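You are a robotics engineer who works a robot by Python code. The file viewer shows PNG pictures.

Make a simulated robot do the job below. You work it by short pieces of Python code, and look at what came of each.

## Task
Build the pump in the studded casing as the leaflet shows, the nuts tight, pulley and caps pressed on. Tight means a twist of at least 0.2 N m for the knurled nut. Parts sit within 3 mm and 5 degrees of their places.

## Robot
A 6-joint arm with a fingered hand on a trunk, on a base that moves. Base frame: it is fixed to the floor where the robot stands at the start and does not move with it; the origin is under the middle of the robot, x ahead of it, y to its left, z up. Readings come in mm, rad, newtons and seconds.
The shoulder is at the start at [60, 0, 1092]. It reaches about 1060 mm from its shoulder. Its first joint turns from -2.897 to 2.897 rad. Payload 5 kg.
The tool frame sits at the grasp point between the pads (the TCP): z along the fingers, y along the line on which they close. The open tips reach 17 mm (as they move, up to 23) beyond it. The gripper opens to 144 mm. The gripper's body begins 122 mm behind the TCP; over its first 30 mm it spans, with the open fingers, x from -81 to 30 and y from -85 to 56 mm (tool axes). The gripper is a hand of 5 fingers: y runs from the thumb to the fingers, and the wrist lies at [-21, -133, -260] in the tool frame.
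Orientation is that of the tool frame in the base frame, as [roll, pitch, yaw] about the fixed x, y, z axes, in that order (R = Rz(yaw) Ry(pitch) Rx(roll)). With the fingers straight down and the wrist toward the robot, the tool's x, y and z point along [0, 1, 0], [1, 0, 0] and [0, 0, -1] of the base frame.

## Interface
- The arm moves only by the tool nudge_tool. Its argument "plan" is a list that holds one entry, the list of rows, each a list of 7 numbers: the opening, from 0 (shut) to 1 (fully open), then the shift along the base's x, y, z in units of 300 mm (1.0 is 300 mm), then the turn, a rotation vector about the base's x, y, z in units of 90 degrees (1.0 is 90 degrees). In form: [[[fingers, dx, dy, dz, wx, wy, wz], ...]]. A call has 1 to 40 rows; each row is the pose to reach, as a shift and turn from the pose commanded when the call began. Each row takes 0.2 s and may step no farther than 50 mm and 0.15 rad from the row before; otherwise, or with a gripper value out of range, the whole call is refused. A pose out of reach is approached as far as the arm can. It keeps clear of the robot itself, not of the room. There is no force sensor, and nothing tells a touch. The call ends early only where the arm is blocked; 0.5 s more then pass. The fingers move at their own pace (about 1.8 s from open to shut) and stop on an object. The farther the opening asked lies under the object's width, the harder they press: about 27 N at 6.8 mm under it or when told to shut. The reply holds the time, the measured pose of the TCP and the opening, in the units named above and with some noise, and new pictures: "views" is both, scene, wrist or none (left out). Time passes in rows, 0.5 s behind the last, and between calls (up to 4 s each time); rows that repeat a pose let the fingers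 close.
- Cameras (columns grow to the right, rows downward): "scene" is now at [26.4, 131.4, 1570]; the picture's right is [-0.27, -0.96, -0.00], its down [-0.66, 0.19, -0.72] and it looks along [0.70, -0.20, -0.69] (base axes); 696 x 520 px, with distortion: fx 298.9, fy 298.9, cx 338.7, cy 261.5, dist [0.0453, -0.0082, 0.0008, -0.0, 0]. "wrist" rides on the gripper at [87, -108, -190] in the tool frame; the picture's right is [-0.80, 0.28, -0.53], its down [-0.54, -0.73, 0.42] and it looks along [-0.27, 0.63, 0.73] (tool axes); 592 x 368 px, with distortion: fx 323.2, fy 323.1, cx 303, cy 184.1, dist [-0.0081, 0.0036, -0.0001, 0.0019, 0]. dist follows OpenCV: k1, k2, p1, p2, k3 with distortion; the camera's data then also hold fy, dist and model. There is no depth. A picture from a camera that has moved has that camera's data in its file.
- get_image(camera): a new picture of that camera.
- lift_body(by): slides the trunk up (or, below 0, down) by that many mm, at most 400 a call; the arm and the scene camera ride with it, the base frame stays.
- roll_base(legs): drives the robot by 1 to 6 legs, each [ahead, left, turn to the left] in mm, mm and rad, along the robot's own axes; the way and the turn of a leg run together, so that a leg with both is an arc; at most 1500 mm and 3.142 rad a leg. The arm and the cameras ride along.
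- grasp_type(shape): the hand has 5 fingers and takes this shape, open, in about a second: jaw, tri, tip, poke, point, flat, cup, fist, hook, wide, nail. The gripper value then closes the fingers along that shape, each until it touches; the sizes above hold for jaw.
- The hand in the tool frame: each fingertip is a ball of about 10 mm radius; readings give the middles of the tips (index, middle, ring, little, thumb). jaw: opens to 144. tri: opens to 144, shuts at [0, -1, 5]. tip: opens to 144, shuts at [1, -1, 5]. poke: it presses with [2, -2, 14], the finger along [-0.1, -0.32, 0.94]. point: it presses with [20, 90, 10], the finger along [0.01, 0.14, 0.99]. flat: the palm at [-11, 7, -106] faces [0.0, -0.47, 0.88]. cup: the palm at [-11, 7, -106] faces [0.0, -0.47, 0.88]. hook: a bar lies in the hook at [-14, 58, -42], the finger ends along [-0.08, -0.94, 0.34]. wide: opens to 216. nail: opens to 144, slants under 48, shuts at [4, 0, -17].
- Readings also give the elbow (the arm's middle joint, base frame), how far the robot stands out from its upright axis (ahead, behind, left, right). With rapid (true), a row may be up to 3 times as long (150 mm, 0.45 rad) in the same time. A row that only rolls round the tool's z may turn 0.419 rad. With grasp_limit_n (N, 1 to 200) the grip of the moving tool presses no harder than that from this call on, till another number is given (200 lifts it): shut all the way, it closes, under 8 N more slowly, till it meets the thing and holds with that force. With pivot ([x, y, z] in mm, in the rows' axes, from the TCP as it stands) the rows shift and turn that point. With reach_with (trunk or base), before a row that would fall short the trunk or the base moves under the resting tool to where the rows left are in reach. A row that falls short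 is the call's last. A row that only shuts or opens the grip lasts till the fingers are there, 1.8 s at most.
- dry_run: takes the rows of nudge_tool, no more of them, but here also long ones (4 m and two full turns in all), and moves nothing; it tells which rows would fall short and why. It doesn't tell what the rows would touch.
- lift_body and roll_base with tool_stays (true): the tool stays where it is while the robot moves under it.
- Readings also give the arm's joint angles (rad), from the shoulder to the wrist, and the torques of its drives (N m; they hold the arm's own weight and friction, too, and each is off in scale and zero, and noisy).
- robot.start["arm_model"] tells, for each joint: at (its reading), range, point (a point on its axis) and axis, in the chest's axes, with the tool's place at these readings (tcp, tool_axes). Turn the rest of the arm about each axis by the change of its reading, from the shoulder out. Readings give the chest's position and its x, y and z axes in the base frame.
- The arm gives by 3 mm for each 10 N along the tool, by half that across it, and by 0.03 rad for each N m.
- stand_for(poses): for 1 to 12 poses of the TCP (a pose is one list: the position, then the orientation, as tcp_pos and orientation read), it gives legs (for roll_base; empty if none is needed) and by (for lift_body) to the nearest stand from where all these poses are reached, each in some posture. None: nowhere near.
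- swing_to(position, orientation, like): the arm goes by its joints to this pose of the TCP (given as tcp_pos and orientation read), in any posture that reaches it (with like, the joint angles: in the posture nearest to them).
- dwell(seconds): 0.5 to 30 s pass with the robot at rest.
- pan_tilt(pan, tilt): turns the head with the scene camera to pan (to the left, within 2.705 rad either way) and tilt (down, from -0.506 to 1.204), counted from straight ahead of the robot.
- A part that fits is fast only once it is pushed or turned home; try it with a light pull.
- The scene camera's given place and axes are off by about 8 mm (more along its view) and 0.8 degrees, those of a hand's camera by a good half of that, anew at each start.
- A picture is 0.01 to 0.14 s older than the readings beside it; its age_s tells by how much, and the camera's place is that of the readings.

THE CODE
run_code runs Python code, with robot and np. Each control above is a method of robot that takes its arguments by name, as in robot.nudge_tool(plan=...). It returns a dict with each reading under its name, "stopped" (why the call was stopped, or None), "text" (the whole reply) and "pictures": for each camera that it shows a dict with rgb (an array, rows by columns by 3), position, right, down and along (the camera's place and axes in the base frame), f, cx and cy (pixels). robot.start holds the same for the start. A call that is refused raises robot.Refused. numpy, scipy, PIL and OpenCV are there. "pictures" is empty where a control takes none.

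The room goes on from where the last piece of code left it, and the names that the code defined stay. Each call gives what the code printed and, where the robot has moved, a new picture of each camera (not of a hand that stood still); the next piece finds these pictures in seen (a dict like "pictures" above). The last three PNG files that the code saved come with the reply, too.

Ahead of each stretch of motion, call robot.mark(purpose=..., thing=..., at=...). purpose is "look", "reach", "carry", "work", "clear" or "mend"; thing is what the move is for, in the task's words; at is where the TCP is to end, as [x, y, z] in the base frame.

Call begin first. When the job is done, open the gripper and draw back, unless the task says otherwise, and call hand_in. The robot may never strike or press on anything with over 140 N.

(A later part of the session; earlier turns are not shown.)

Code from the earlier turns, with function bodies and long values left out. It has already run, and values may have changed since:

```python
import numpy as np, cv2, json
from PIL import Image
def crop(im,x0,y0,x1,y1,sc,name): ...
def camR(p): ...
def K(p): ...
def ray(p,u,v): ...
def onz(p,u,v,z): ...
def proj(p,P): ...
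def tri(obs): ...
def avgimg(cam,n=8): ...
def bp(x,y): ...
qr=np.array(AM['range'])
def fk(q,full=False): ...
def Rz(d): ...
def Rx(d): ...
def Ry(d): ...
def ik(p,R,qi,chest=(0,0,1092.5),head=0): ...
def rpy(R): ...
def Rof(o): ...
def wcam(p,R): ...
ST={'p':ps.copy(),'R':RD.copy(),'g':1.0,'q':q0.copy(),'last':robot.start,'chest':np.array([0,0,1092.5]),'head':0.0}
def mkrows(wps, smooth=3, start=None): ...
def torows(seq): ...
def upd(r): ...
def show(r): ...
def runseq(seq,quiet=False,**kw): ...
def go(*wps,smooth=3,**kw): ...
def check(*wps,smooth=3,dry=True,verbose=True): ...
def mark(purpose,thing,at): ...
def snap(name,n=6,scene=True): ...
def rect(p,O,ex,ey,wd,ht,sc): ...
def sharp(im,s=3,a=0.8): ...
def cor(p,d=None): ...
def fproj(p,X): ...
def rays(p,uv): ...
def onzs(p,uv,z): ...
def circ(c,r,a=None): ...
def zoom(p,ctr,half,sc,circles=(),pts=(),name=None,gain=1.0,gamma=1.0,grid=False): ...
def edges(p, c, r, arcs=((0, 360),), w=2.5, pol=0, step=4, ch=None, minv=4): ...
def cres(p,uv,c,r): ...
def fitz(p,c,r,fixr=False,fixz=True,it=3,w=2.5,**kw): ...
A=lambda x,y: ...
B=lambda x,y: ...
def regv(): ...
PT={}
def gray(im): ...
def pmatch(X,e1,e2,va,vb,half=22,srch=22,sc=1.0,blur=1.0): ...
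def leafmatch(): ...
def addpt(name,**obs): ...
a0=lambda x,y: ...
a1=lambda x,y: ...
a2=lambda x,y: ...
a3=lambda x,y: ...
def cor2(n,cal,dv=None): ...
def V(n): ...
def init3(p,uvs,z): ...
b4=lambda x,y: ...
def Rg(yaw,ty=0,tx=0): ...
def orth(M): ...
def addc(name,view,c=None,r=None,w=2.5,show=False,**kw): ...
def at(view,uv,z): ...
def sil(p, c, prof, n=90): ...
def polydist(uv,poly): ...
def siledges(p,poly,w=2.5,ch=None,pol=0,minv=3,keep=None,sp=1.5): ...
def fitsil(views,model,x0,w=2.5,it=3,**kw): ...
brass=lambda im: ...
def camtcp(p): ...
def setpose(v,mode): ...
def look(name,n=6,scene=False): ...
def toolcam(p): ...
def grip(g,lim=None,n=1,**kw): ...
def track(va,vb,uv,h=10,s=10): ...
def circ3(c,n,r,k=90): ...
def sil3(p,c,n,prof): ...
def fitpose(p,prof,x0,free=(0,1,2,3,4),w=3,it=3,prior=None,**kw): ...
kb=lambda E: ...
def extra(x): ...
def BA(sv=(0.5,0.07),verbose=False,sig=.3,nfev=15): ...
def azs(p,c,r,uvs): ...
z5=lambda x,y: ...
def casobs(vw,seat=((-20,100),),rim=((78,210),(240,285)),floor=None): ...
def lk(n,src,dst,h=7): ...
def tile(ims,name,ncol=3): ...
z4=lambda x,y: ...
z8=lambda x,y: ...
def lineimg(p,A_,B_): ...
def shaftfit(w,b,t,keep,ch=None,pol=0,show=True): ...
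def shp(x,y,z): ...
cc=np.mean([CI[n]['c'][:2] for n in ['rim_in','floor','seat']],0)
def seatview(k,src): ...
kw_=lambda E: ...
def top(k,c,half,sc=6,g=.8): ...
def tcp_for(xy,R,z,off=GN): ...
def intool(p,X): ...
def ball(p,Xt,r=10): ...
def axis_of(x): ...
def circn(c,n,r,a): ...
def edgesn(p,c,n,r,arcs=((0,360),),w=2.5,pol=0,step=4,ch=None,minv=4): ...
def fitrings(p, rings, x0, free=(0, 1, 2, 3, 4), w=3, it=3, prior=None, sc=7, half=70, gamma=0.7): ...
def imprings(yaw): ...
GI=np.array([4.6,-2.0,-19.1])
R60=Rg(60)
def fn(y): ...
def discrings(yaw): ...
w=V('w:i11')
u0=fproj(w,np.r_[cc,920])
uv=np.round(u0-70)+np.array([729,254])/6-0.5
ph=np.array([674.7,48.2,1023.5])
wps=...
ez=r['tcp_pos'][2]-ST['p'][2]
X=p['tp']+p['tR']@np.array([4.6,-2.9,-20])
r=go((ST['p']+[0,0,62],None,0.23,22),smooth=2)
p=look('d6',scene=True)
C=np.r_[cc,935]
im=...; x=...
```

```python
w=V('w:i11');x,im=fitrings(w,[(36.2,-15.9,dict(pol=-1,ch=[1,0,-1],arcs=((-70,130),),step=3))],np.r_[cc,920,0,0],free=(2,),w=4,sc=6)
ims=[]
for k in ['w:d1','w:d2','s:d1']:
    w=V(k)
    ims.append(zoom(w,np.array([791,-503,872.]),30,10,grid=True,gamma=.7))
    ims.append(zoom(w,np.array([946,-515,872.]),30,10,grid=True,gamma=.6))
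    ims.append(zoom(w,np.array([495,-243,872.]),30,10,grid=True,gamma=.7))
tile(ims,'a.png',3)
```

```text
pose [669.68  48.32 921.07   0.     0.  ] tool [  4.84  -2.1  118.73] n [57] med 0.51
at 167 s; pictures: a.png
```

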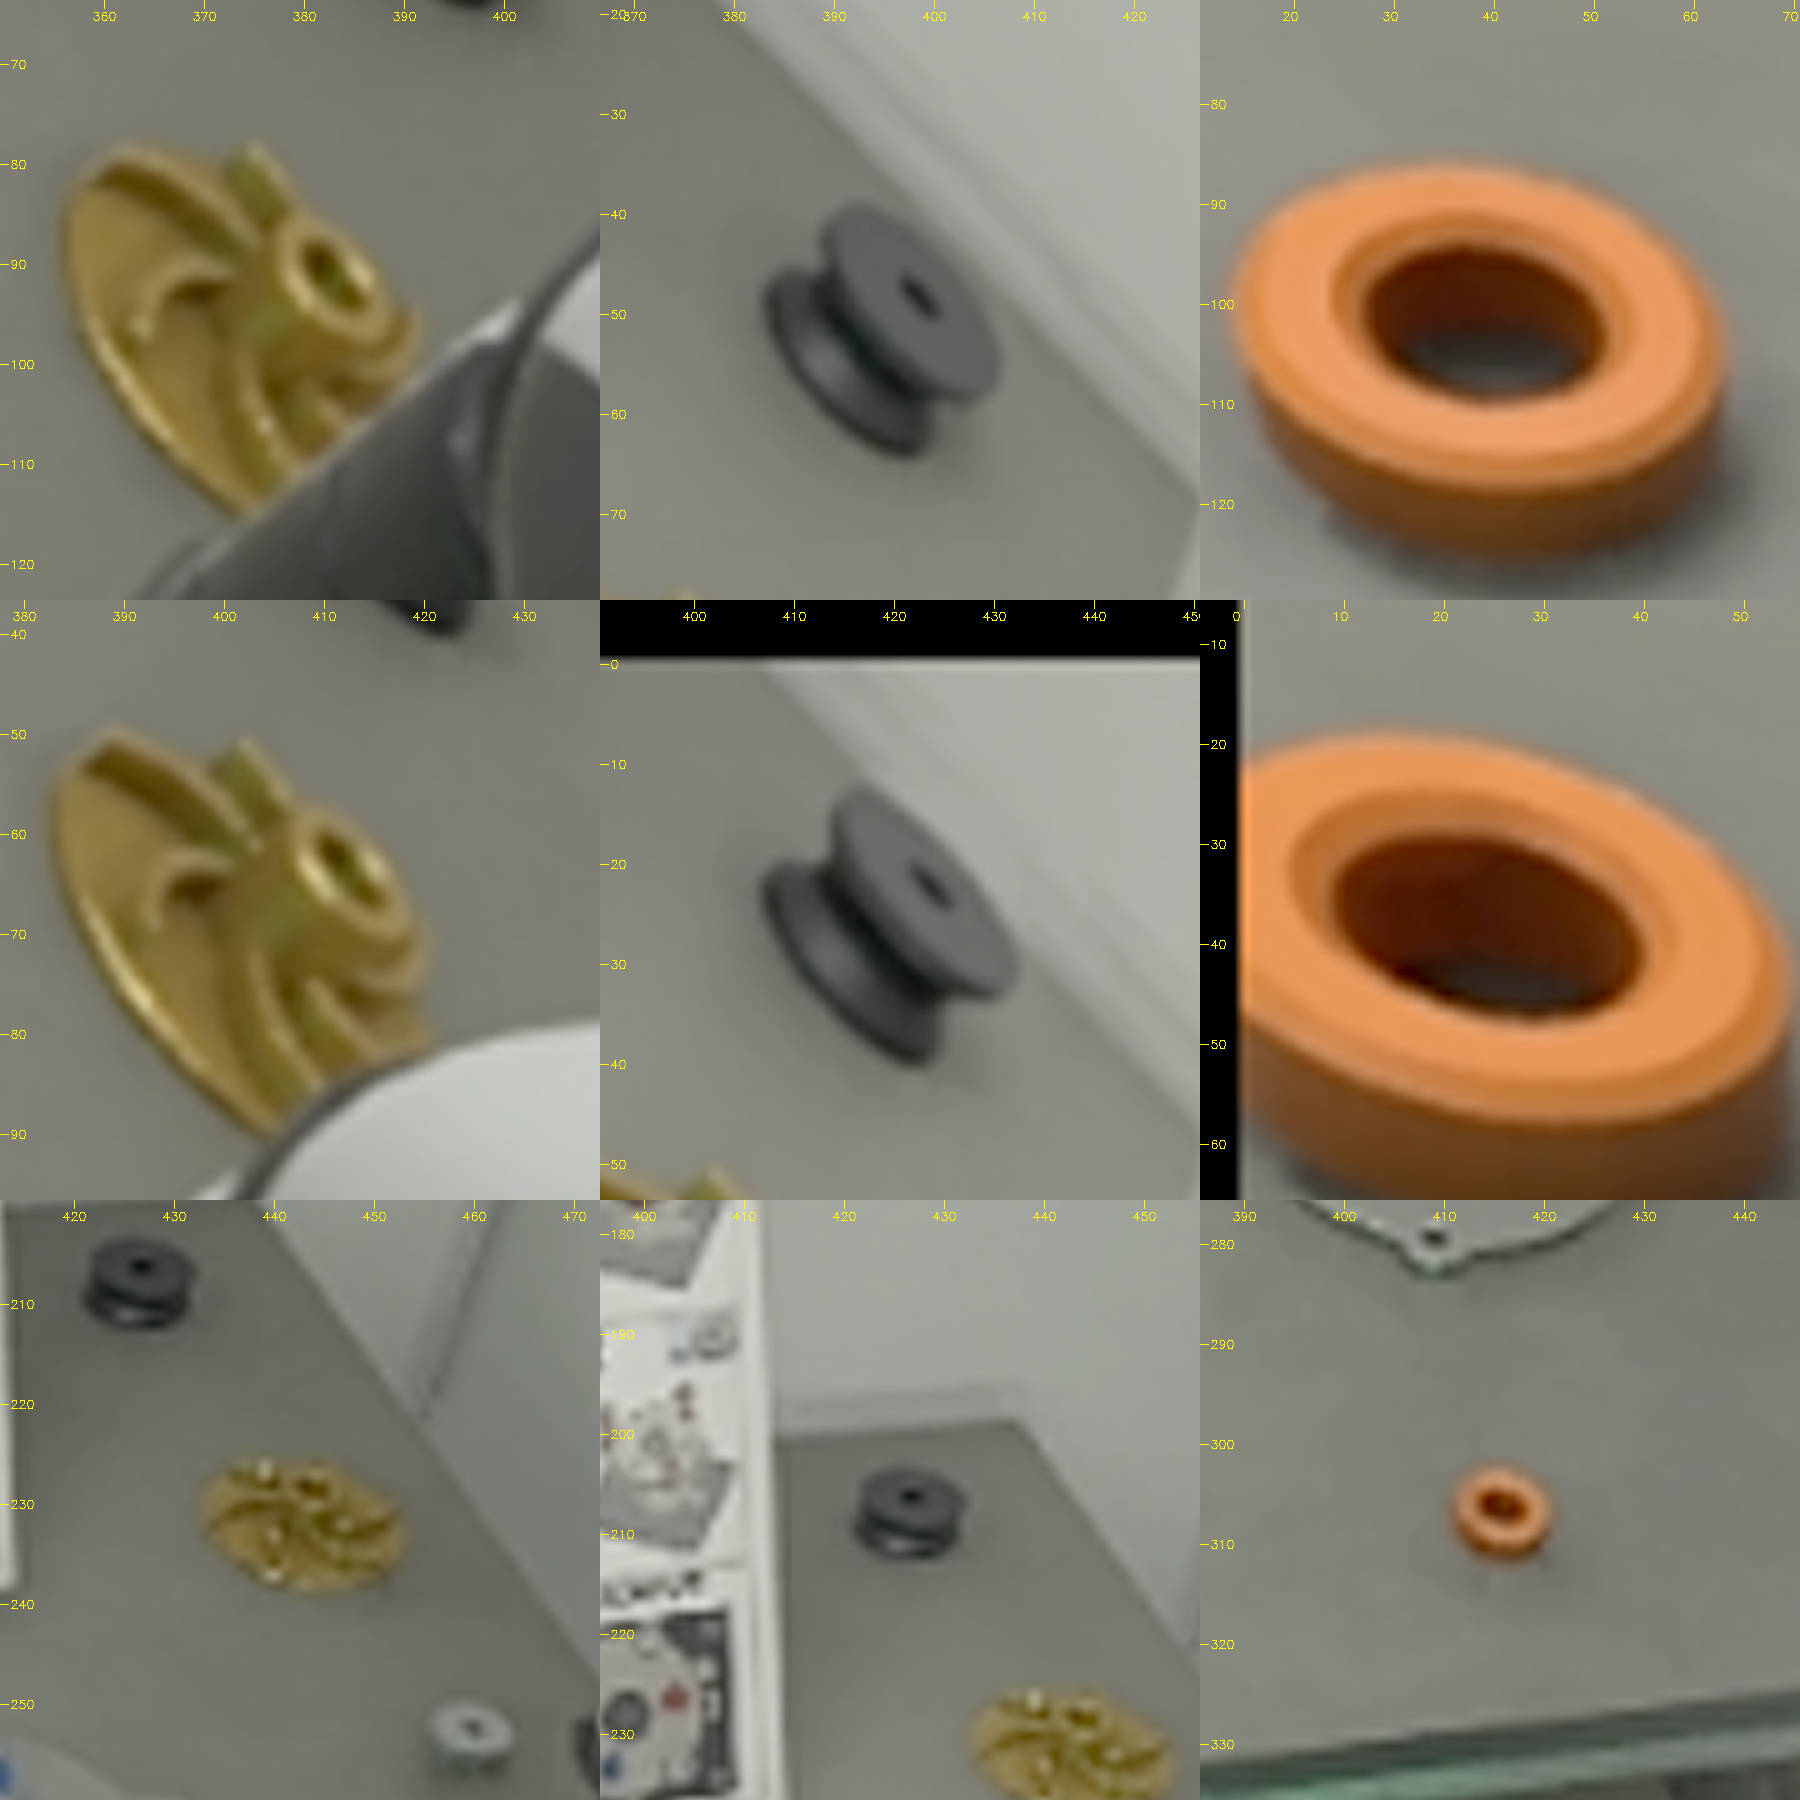

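```python
addpt('imp2',w_d1=(382.7,91.0),w_d2=(415.0,62.6),s_d1=(443.8,228.3))
addpt('pulley',w_d1=(398.5,48.3),w_d2=(423.7,22.4),s_d1=(426.7,206.3))
addpt('orange2',w_d1=(38.9,100.7),w_d2=(24.0,36.3),s_d1=(415.7,305.9))
for n in ['imp2','pulley','orange2']: print(n,PT[n]['X'],tri([(V(k),*u) for k,u in PT[n]['obs'].items()])[1])
print(at('w:d1',(382.7,91.0),880.3),at('w:d2',(415,62.6),880.3),at('s:d1',(443.8,228.3),880.3))
i2=np.array([792,-503.])
for yaw in (-45,-35,-25,-15,0,15):
    for z in (915,861):
        q,e=ik(tcp_for(i2,Rg(yaw),z),Rg(yaw),np.array([1.0,.9,0,1.1,.5,1.2,-1.8]),ST['chest']);print(yaw,z,round(e,1),q)
print(qr)
```

```text
imp2 [ 786.95 -501.83  881.73] [array([ 0.9, -0.3]), array([-1.6,  0.1]), array([ 0.2, -0.1])]
pulley [ 942.24 -514.81  876.96] [array([-0., -0.]), array([-0.1,  0. ]), array([ 0.1, -0. ])]
orange2 [ 494.04 -242.5   871.93] [array([0.2, 0.1]), array([-0.1, -0.3]), array([0., 0.])]
[ 787.3  -501.46  880.3 ] [ 794.44 -505.76  880.3 ] [ 788.3  -501.99  880.3 ]
-45 915 0.0 [ 0.6   1.17  0.    0.54 -0.4   0.93  0.01]
-45 861 0.0 [ 0.6   1.21  0.    0.6  -0.38  0.82  0.06]
-35 915 0.0 [ 0.63  1.19  0.    0.5  -0.23  0.93 -0.28]
-35 861 0.0 [ 0.63  1.23  0.    0.57 -0.19  0.82 -0.25]
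-25 915 0.0 [ 0.66  1.29  0.    0.32 -0.11  1.06 -0.57]
-25 861 0.0 [ 0.66  1.3   0.    0.44 -0.05  0.91 -0.56]
-15 915 7.4 [ 0.69  1.36  0.    0.21 -0.01  1.15 -0.83]
-15 861 4.6 [ 0.69  1.42  0.    0.21  0.02  1.08 -0.83]
0 915 24.8 [ 0.72  1.36  0.    0.21  0.13  1.23 -1.18]
0 861 22.2 [ 0.72  1.43  0.    0.21  0.16  1.17 -1.19]
15 915 46.4 [ 0.74  1.37  0.    0.21  0.2   1.34 -1.49]
15 861 44.0 [ 0.74  1.43  0.    0.21  0.24  1.28 -1.51]
[[-2.86  2.86]
 [-1.47  2.06]
 [ 0.    0.  ]
 [ 0.03  2.57]
 [-2.86  2.86]
 [-2.86  2.86]
 [-3.    3.  ]]
at 167 s; pictures: none, as the robot has not moved
```

```python
for uv in [(438,199),(521,317)]: print('table corner',at('s:d1',uv,862))
Image.fromarray(cv2.resize(V('s:d1')['rgb'][100:460,380:696],None,fx=4,fy=4,interpolation=cv2.INTER_CUBIC)).save('a.png')
i2=np.array([787.5,-501.7]); Ri2=Rg(-36); ph=tcp_for(i2,Ri2,912)
wps=[([668,-40,1040],Rg(45),None,45),(ph+[-45,90,75],Rg(-20),None,48),(ph,Ri2,0.23,32)]
Q=check(*wps)
print(Q)
```

```text
table corner [ 998.65 -601.26  862.  ]
table corner [ 386.73 -512.11  862.  ]
rows 17 maxerr 0.0 qend [ 0.63  1.15  0.    0.58 -0.23  0.89 -0.24] min|q6| 0.77 maxdq [0.07 0.1  0.   0.14 0.08 0.06 0.16]
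every row is in reach
fingertips at the last pose, as now bent (base frame): [[810.0, -518.0, 928.0], [775.0, -511.0, 979.0], [757.0, -527.0, 991.0], [746.0, -539.0, 1000.0], [765.0, -486.0, 930.0]]
[[ 0.16  0.38  0.    1.55  0.36  1.23 -1.81]
 [ 0.21  0.36  0.    1.58  0.37  1.19 -1.77]
 [ 0.27  0.34  0.    1.6   0.38  1.13 -1.71]
 [ 0.33  0.35  0.    1.61  0.39  1.08 -1.63]
 [ 0.38  0.37  0.    1.59  0.4   1.02 -1.55]
 [ 0.43  0.4   0.    1.56  0.4   0.97 -1.46]
 [ 0.47  0.44  0.    1.52  0.38  0.91 -1.35]
 [ 0.51  0.48  0.    1.47  0.36  0.86 -1.24]
 [ 0.54  0.54  0.    1.41  0.31  0.82 -1.1 ]
 [ 0.57  0.59  0.    1.33  0.25  0.79 -0.96]
 [ 0.6   0.66  0.    1.24  0.16  0.77 -0.8 ]
 [ 0.61  0.74  0.    1.14  0.08  0.77 -0.65]
 [ 0.62  0.82  0.    1.03 -0.    0.77 -0.52]
 [ 0.63  0.91  0.    0.92 -0.07  0.78 -0.42]
 [ 0.63  1.02  0.    0.78 -0.14  0.81 -0.32]
 [ 0.63  1.1   0.    0.66 -0.2   0.85 -0.26]
 [ 0.63  1.15  0.    0.58 -0.23  0.89 -0.24]]
at 167 s; pictures: scene, wrist, a.png
```

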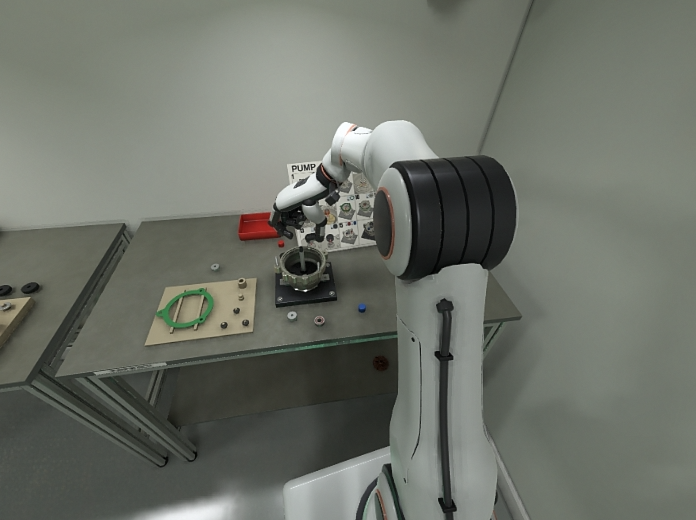

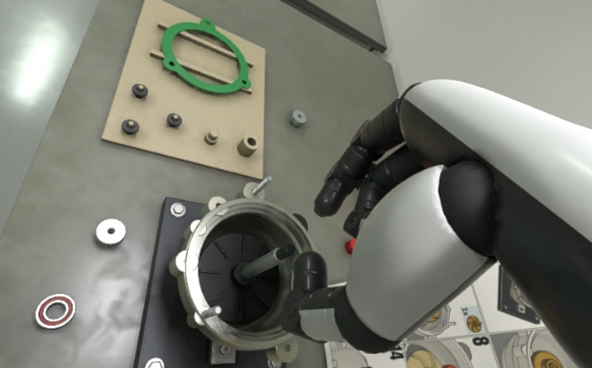

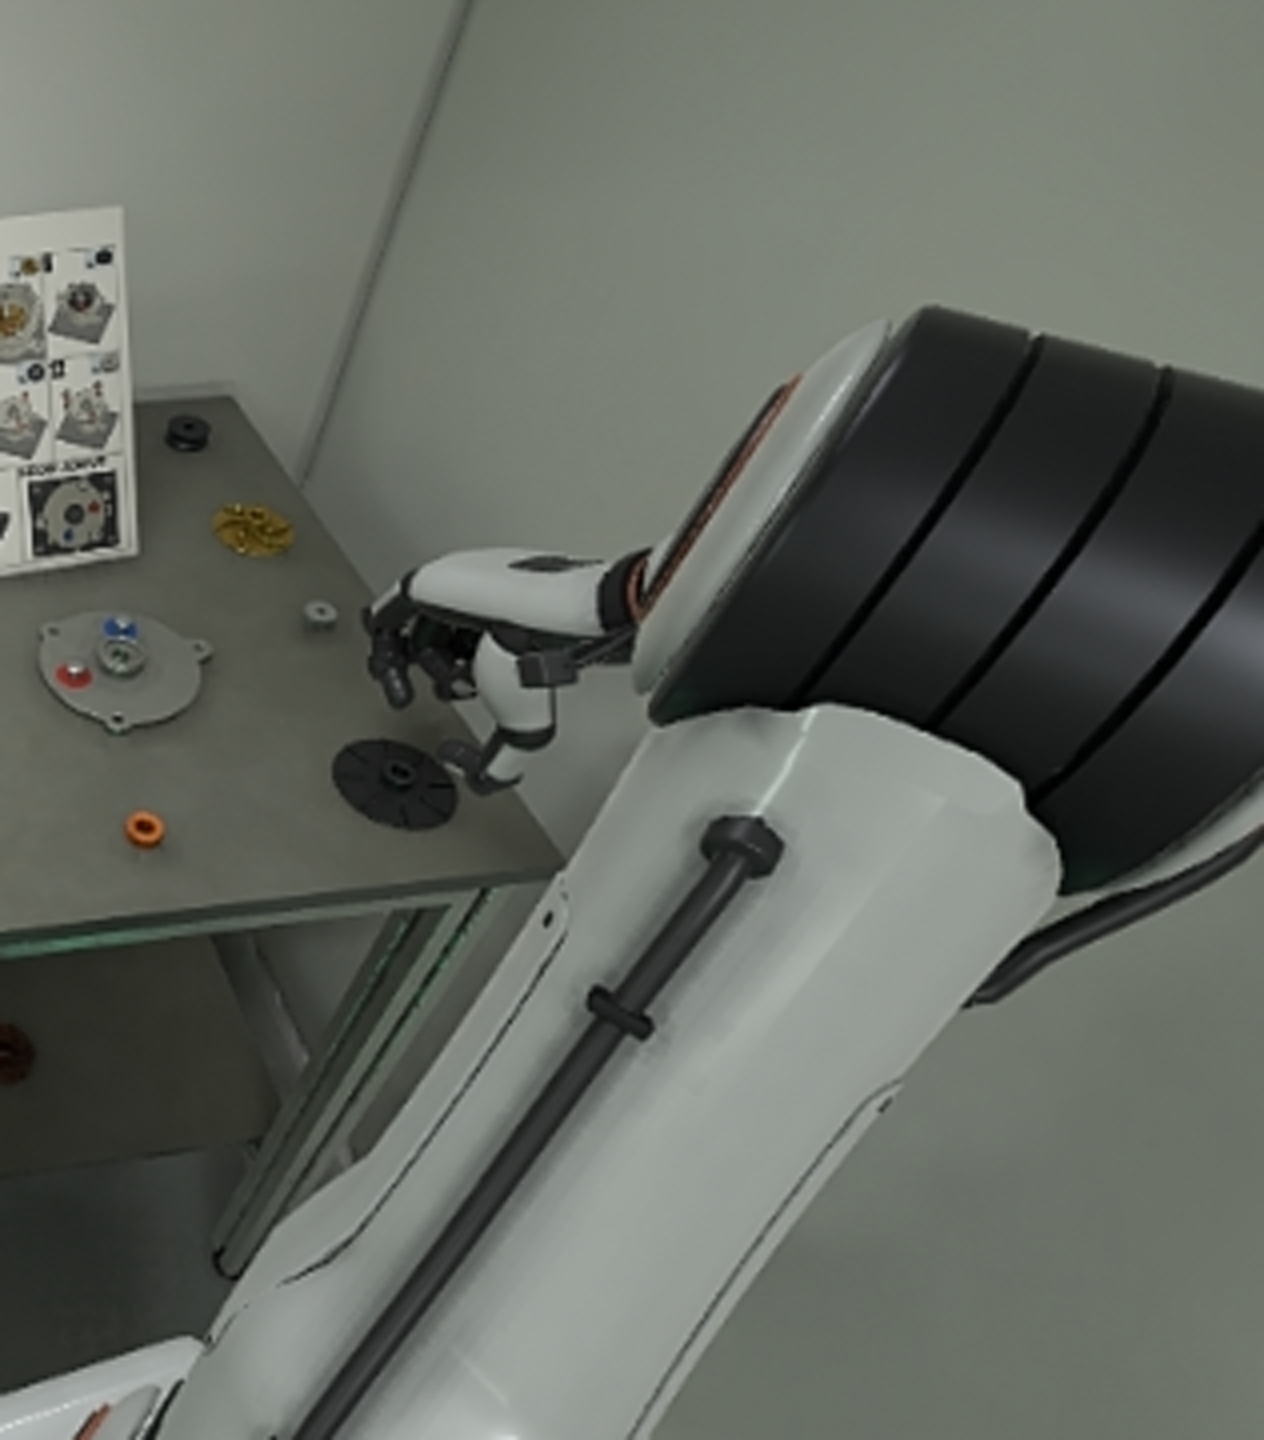

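```python
mark('reach','second impeller',[ph[0],ph[1],861])
r=go(*wps)
p=look('j1',scene=True)
x,im=fitrings(p,[(6.55,0,dict(pol=1,step=8)),(36.2,-15.9,dict(pol=-1,ch=[1,0,-1],arcs=((-60,150),),step=3))],np.r_[i2,880.4,0,0],free=(0,1),w=5,sc=7)
tile([im,top('w:j1',[x[0],x[1],868.5],50,9)],'a.png',2)
```

```text
t 171.2 stop None tcp [ 785.9 -504.7  913.1] err [-0.32  0.38  1.1 ] rerr [ 0.25 -0.14 -0.03] gap 32.4 q [ 0.63  1.14  0.    0.6  -0.22  0.88 -0.24] tq [ -0.09 -36.4    0.1  -14.55   0.04  -2.95   0.05]
j1 given-cmd [-1.01  0.1   1.4 ] meas-cmd [-0.32  0.38  1.1 ] tips [[3.1, 26.1, -16.8], [2.5, -28.0, -17.7]]
pose [ 787.11 -501.81  880.4     0.      0.  ] tool [ 3.15 -0.74 32.54] n [45, 66] med 0.13
at 171 s; pictures: scene, wrist, a.png
```

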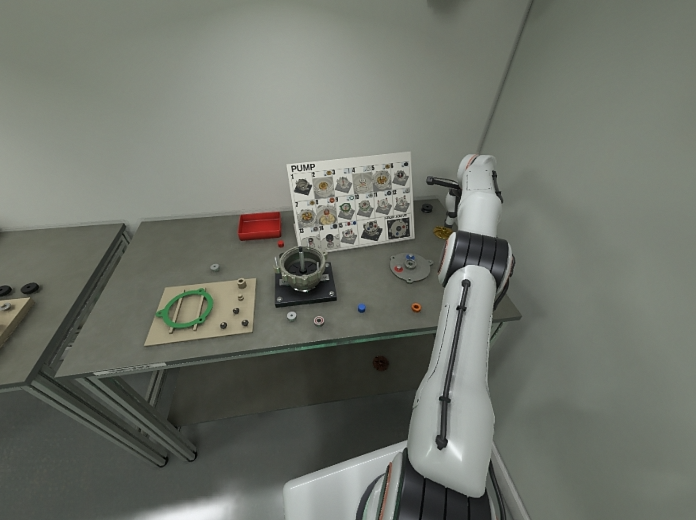

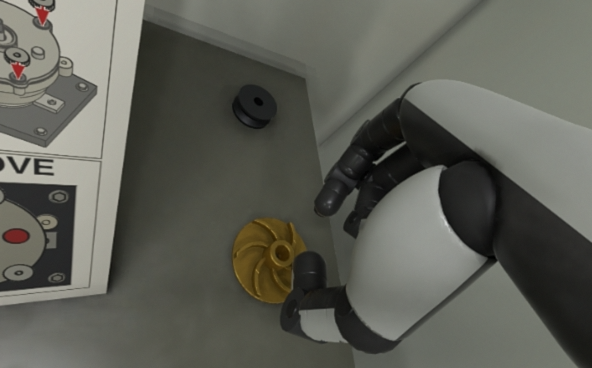

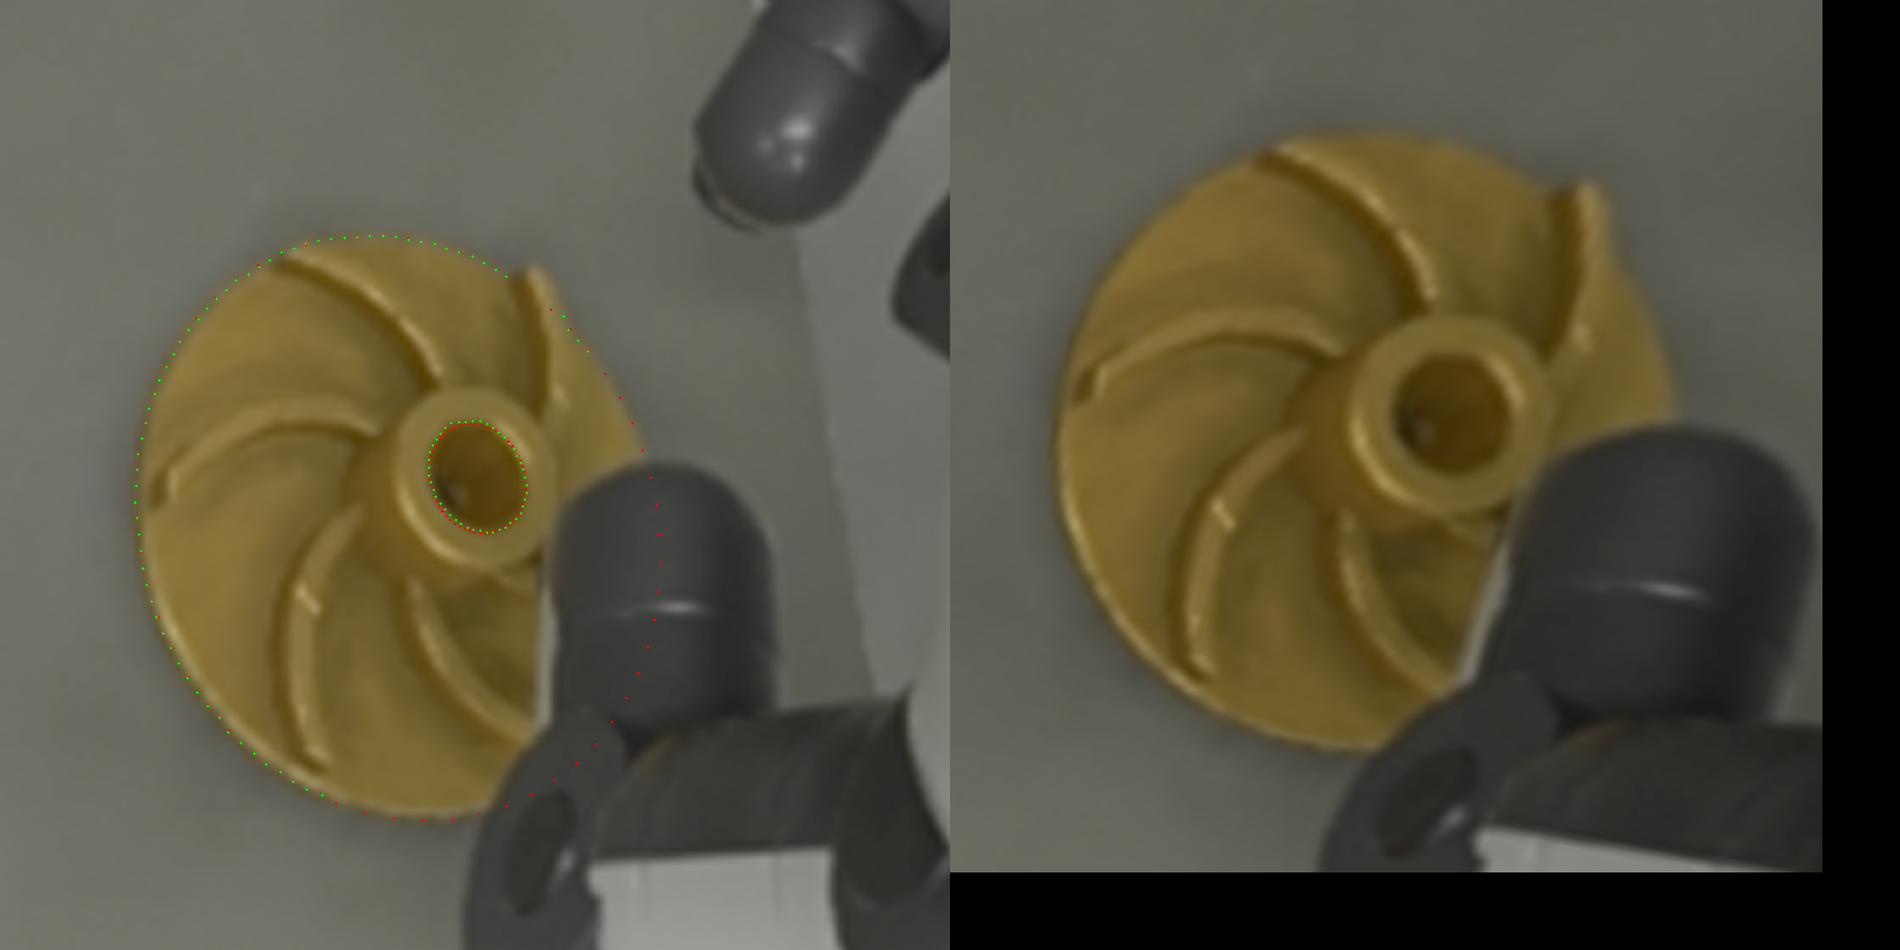

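```python
i2=x[:2].copy(); Ri2=Rg(-47); pg=tcp_for(i2,Ri2,859.5,off=(4.0,-1.2,0))+[0.3,0.3,0]; print(pg)
r=go((pg+[0,0,22],Ri2,0.21,16),(pg+[0,0,5],None,None,8),(pg,None,None,3),smooth=2)
p=look('j2')
c,r_,uv,e=fitz(p,np.r_[i2,880.4],6.55,pol=1,step=8);print('bore',c,r_,len(uv),e,intool(p,c))
zoom(p,np.r_[i2,875],70,7,circles=[(np.r_[i2,880.4],10.5),(np.r_[i2,864.6],36.3)],gamma=.7,name='a.png');
```

```text
[ 785.31 -505.71  859.5 ]
t 173.3 stop None tcp [ 787.  -506.1  861.4] err [ 1.69 -0.39  1.9 ] rerr [-0.11 -0.18  0.2 ] gap 31.5 q [ 0.6   1.17  0.    0.67 -0.41  0.79  0.14] tq [  0.58 -33.43   0.35 -12.65  -0.59  -2.23  -0.03]
j2 given-cmd [ 0.17 -0.85  2.  ] meas-cmd [ 1.69 -0.39  1.9 ] tips [[2.9, 24.9, -16.1], [3.1, -25.5, -18.2]]
bore [ 787.57 -501.27  880.4 ] 6.324306388134722 39 0.11835684814252179 [  4.4   -2.51 -19.44]
at 173 s; pictures: scene, wrist, a.png
```

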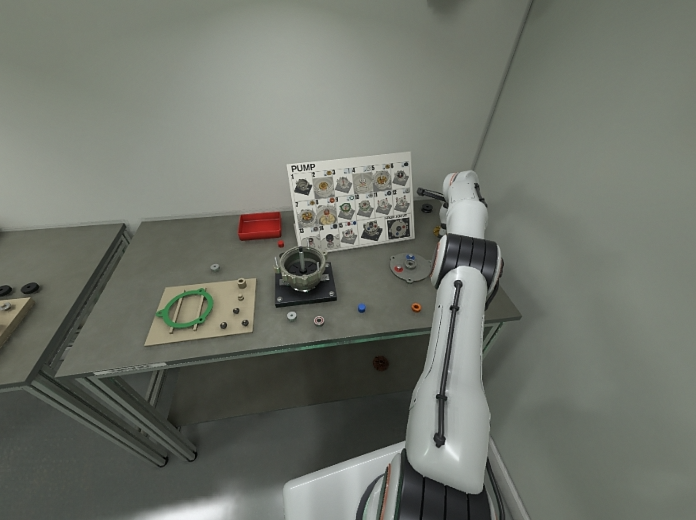

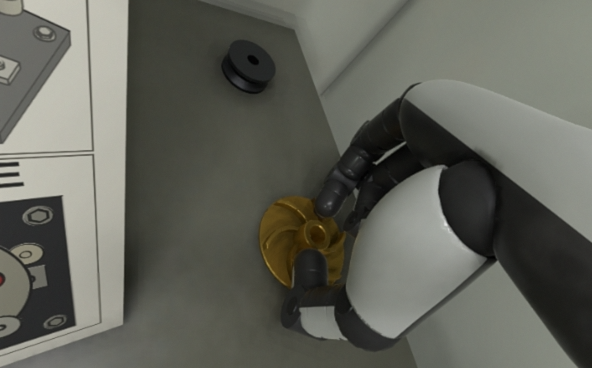

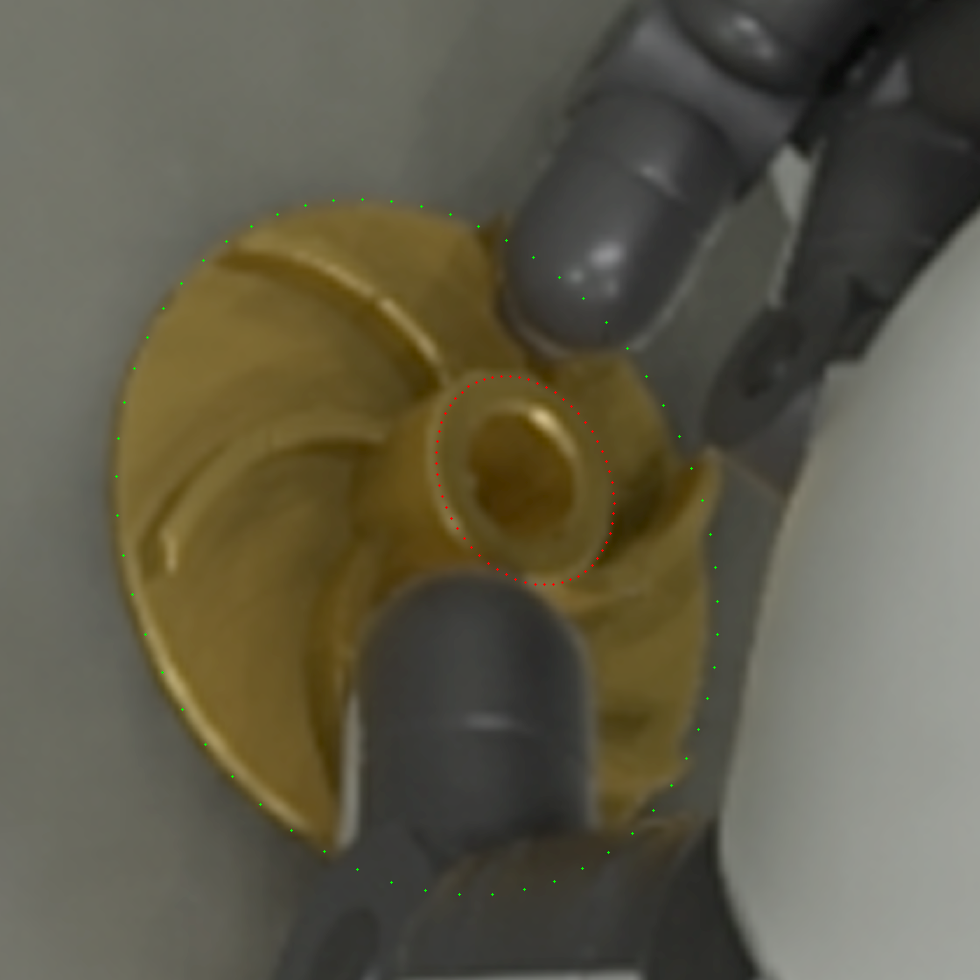

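```python
p1=ST['p']+Ri2@np.array([0.2,-0.6,0]); p1[2]=860.0
r=runseq([(p1,Ri2,0.0)]*7,grasp_limit_n=25); print(r['fingertips'])
mark('carry','second impeller',[cc[0],cc[1],977])
r=go((ST['p']+[0,0,4],None,None,2),(ST['p']+[0,0,13],None,None,4.5),smooth=1); print(r['fingertips'])
p=look('j3')
X=p['tp']+p['tR']@GI
x,im=fitrings(p,imprings(-47),np.r_[X,0,0],free=(0,1,3,4),sc=7);tile([im],'a.png',1)
```

```text
t 175.3 stop None tcp [ 785.1 -504.9  861.4] err [0.05 0.24 1.4 ] rerr [-0.15 -0.06  0.14] gap 15.6 q [ 0.6   1.17  0.    0.67 -0.42  0.78  0.14] tq [ -0.32 -34.     0.23 -13.02  -0.43  -2.69   0.05]
[[5.0, 15.7, -16.4], [-12.0, -3.3, -81.8], [-35.7, -7.3, -91.2], [-52.4, -7.8, -99.6], [2.9, -20.0, -20.1]]
t 176.6 stop None tcp [ 786.3 -504.3  873. ] err [1.25 0.84 0.  ] rerr [-0.01  0.15  0.09] gap 15.5 q [ 0.6   1.16  0.    0.67 -0.42  0.81  0.12] tq [  0.34 -37.32   0.16 -15.6   -0.47  -3.26   0.01]
[[5.0, 15.7, -16.4], [-12.5, -3.7, -82.8], [-36.2, -8.1, -92.7], [-52.4, -7.8, -99.6], [2.9, -20.0, -20.1]]
j3 given-cmd [-0.08  0.02 -0.81] meas-cmd [1.25 0.84 0.  ] tips [[5.0, 15.7, -16.4], [2.9, -20.0, -20.1]]
pose [ 787.52 -500.2   891.85    0.22   -1.68] tool [  4.5   -2.02 -19.1 ] n [28, 54] med 0.23
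at 177 s; pictures: scene, wrist, a.png
```

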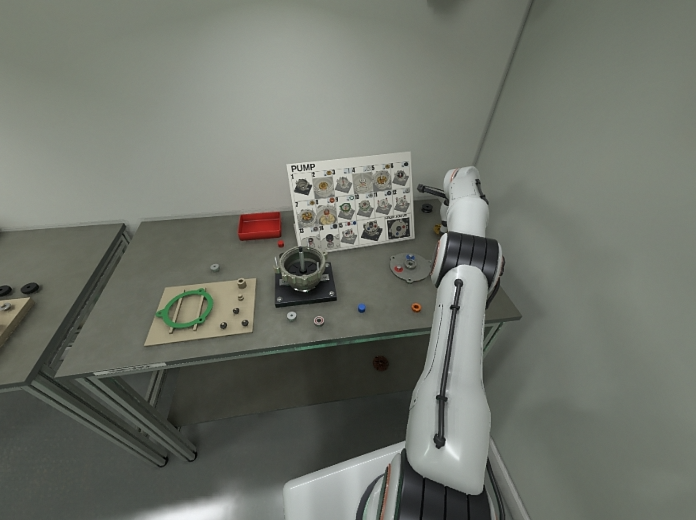

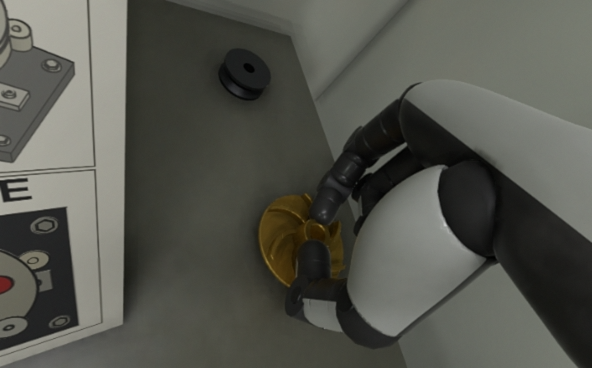

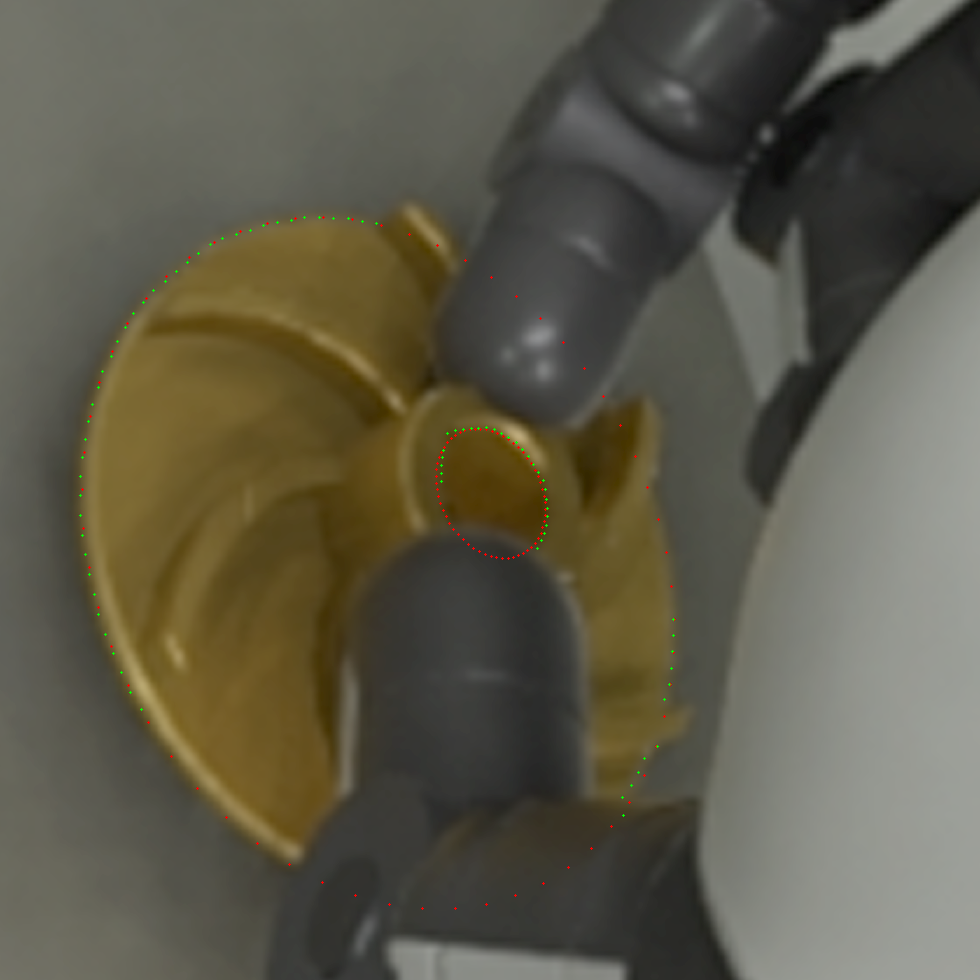

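```python
ph=np.array([674.5,47.5,1028.])
wps=[(ST['p']+[-6,4,28],None,None,10),([710,-425,975],Rg(-22),None,27),([662,-90,1036],Rg(46),None,36),(ph+[-2,-16,8],R60,None,30),(ph,None,None,10)]
Q=check(*wps,smooth=4,dry=False)
r=go(*wps,smooth=4); print(r['fingertips'])
p=look('j4')
X=p['tp']+p['tR']@GI
x,im=fitrings(p,imprings(60),np.r_[X,0,0],free=(0,1,3,4),sc=7);tile([im],'a.png',1)
print('bottom',x[:3]-18*axis_of(x*[1,1,1,.7,.7]))
```

```text
rows 28 maxerr 0.0 qend [ 0.14  0.4   0.    1.55  0.36  1.22 -1.84] min|q6| 0.67 maxdq [0.04 0.08 0.   0.11 0.11 0.06 0.17]
t 183.1 stop None tcp [ 674.5   47.8 1026.8] err [ 0.   0.3 -1.2] rerr [ 0.08 -0.05  0.23] gap 15.1 q [ 0.14  0.4   0.    1.55  0.37  1.23 -1.85] tq [  0.4  -25.62   0.34 -13.88   2.59   0.84   0.02]
[[5.0, 15.7, -16.4], [-12.5, -3.7, -82.8], [-35.9, -6.1, -93.3], [-52.4, -7.8, -99.6], [4.4, -19.4, -18.2]]
j4 given-cmd [-0.62 -0.02 -0.61] meas-cmd [ 0.   0.3 -1.2] tips [[5.0, 15.7, -16.4], [4.4, -19.4, -18.2]]
pose [ 668.35   48.62 1046.37    1.26   -0.75] tool [  5.68  -2.07 -19.1 ] n [29, 44] med 0.13
bottom [ 668.08   48.78 1028.37]
at 183 s; pictures: scene, wrist, a.png
```

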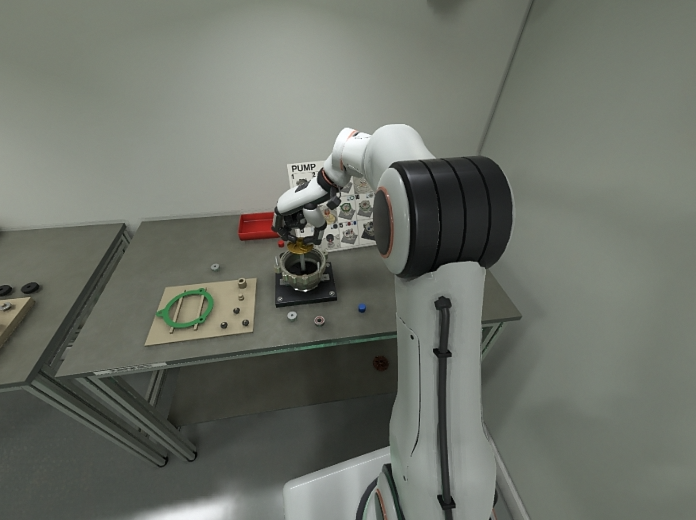

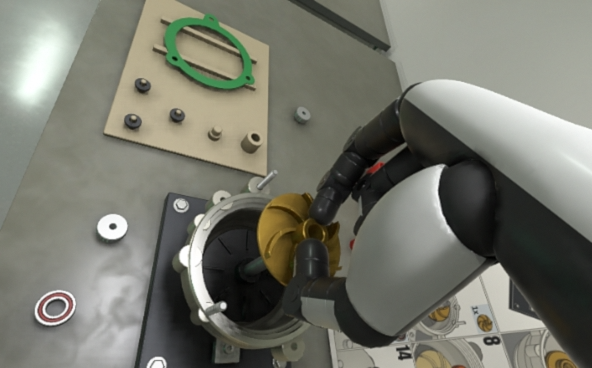

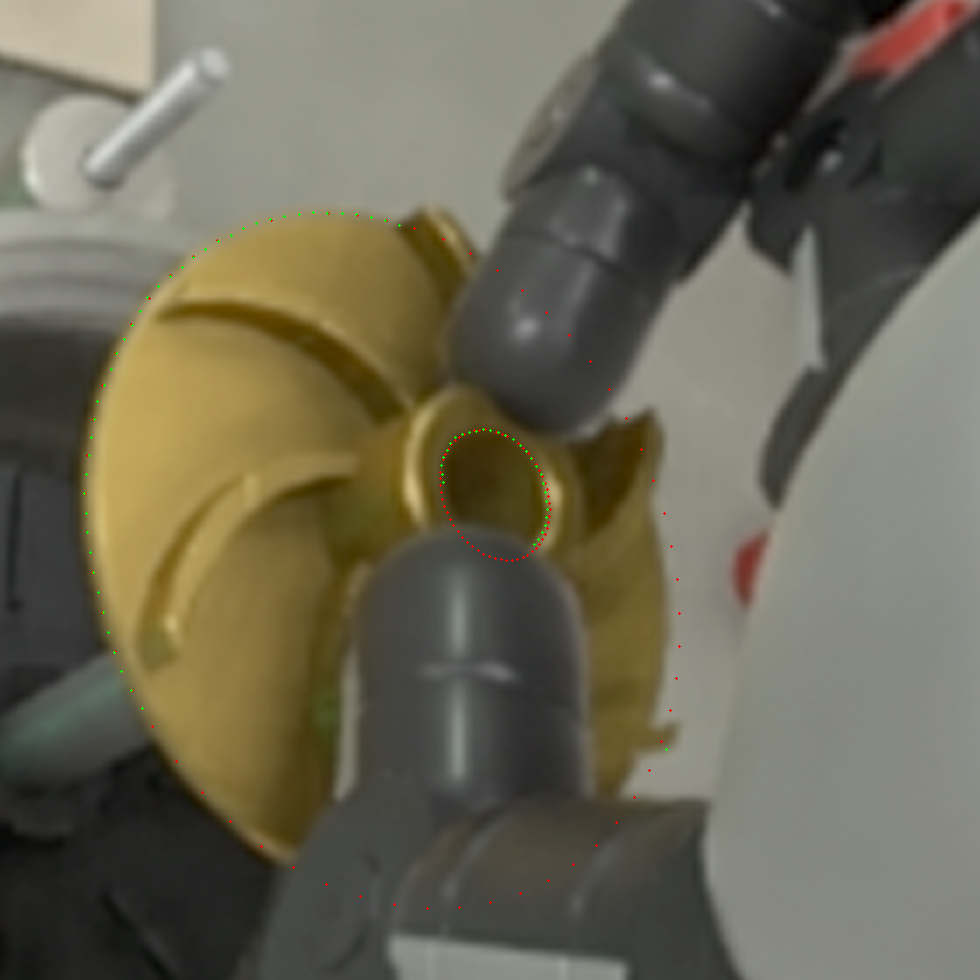

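```python
ims=[]
for k,yw in [('w:i9',60),('w:j3',-47),('w:j4',60)]:
    w=V(k);X=w['tp']+w['tR']@GI
    x,im=fitrings(w,imprings(yw),np.r_[X,2*np.cos(np.radians(yw-50)),2*np.sin(np.radians(yw-50))],w=5,it=4,sc=5);ims.append(im)
    b=x[:3]-18*axis_of(x);print(k,'bottom',b,intool(w,b))
tile(ims,'a.png',3)
```

```text
pose [ 670.19   47.93 1032.      2.25   -0.66] tool [  4.63  -1.77 -18.02] n [29, 54] med 0.17
w:i9 bottom [ 669.49   48.14 1014.01] [ 5.36 -1.99 -0.04]
pose [ 787.26 -499.41  893.04    0.28   -2.33] tool [  4.85  -2.77 -20.28] n [29, 54] med 0.24
w:j3 bottom [ 787.17 -498.68  875.05] [ 5.3  -3.36 -2.3 ]
pose [ 669.36   49.09 1044.52    2.75   -1.54] tool [  5.05  -1.16 -17.25] n [29, 55] med 0.21
w:j4 bottom [ 668.49   49.58 1026.55] [ 6.01 -1.21  0.72]
at 183 s; pictures: a.png
```

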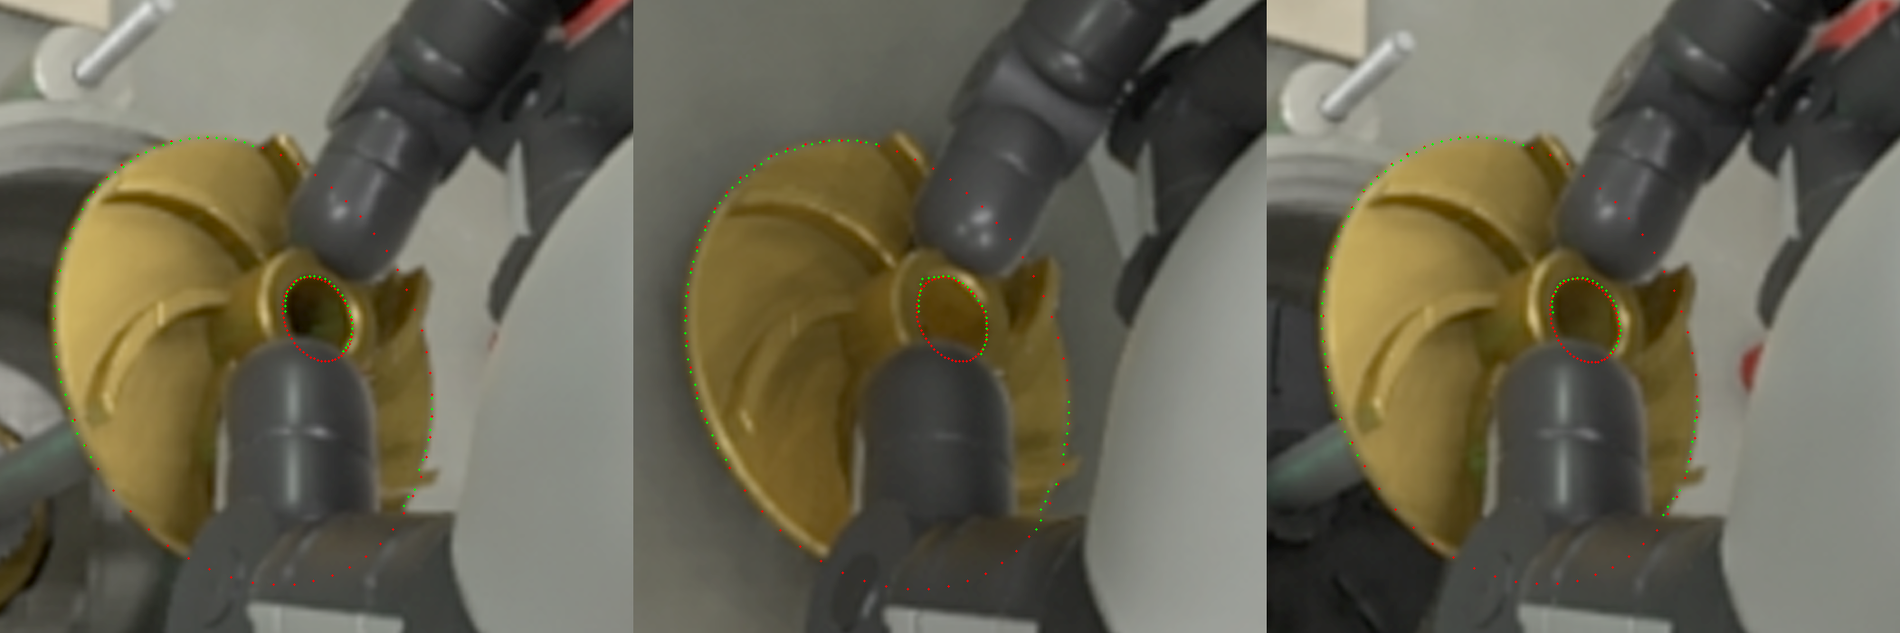

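```python
p1=np.array([674.8,46.4,1024])
r=go((p1,None,None,4),(np.r_[p1[:2],998],None,None,4),smooth=1)
ez=r['tcp_pos'][2]-ST['p'][2]
if ez<2.2 and r['joint torques'][1]<-24.3:
    r=go((np.r_[ST['p'][:2],977],None,None,6),smooth=1)
print(r['fingertips'])
p=look('j5')
X=p['tp']+p['tR']@GI
zoom(p,X,70,7,gamma=.6,name='a.png');
```

```text
t 185.3 stop None tcp [674.4  45.6 998.8] err [-0.4 -0.8  0.8] rerr [ 0.08 -0.05  0.23] gap 14.0 q [ 0.14  0.43  0.    1.58  0.41  1.18 -1.88] tq [  0.58 -26.     0.37 -13.1    2.46   0.91  -0.02]
t 186.5 stop None tcp [674.3  46.1 976.9] err [-0.5 -0.3 -0.1] rerr [ 0.08 -0.05  0.23] gap 14.0 q [ 0.14  0.45  0.    1.6   0.44  1.13 -1.9 ] tq [  0.36 -26.51   0.34 -13.27   2.42   0.93   0.  ]
[[6.0, 15.9, -15.8], [-12.5, -3.7, -82.8], [-35.9, -6.1, -93.3], [-52.4, -7.8, -99.6], [4.9, -20.0, -18.3]]
j5 given-cmd [ 0.04 -0.6   0.34] meas-cmd [-0.5 -0.3 -0.1] tips [[6.0, 15.9, -15.8], [4.9, -20.0, -18.3]]
at 187 s; pictures: scene, wrist, a.png
```

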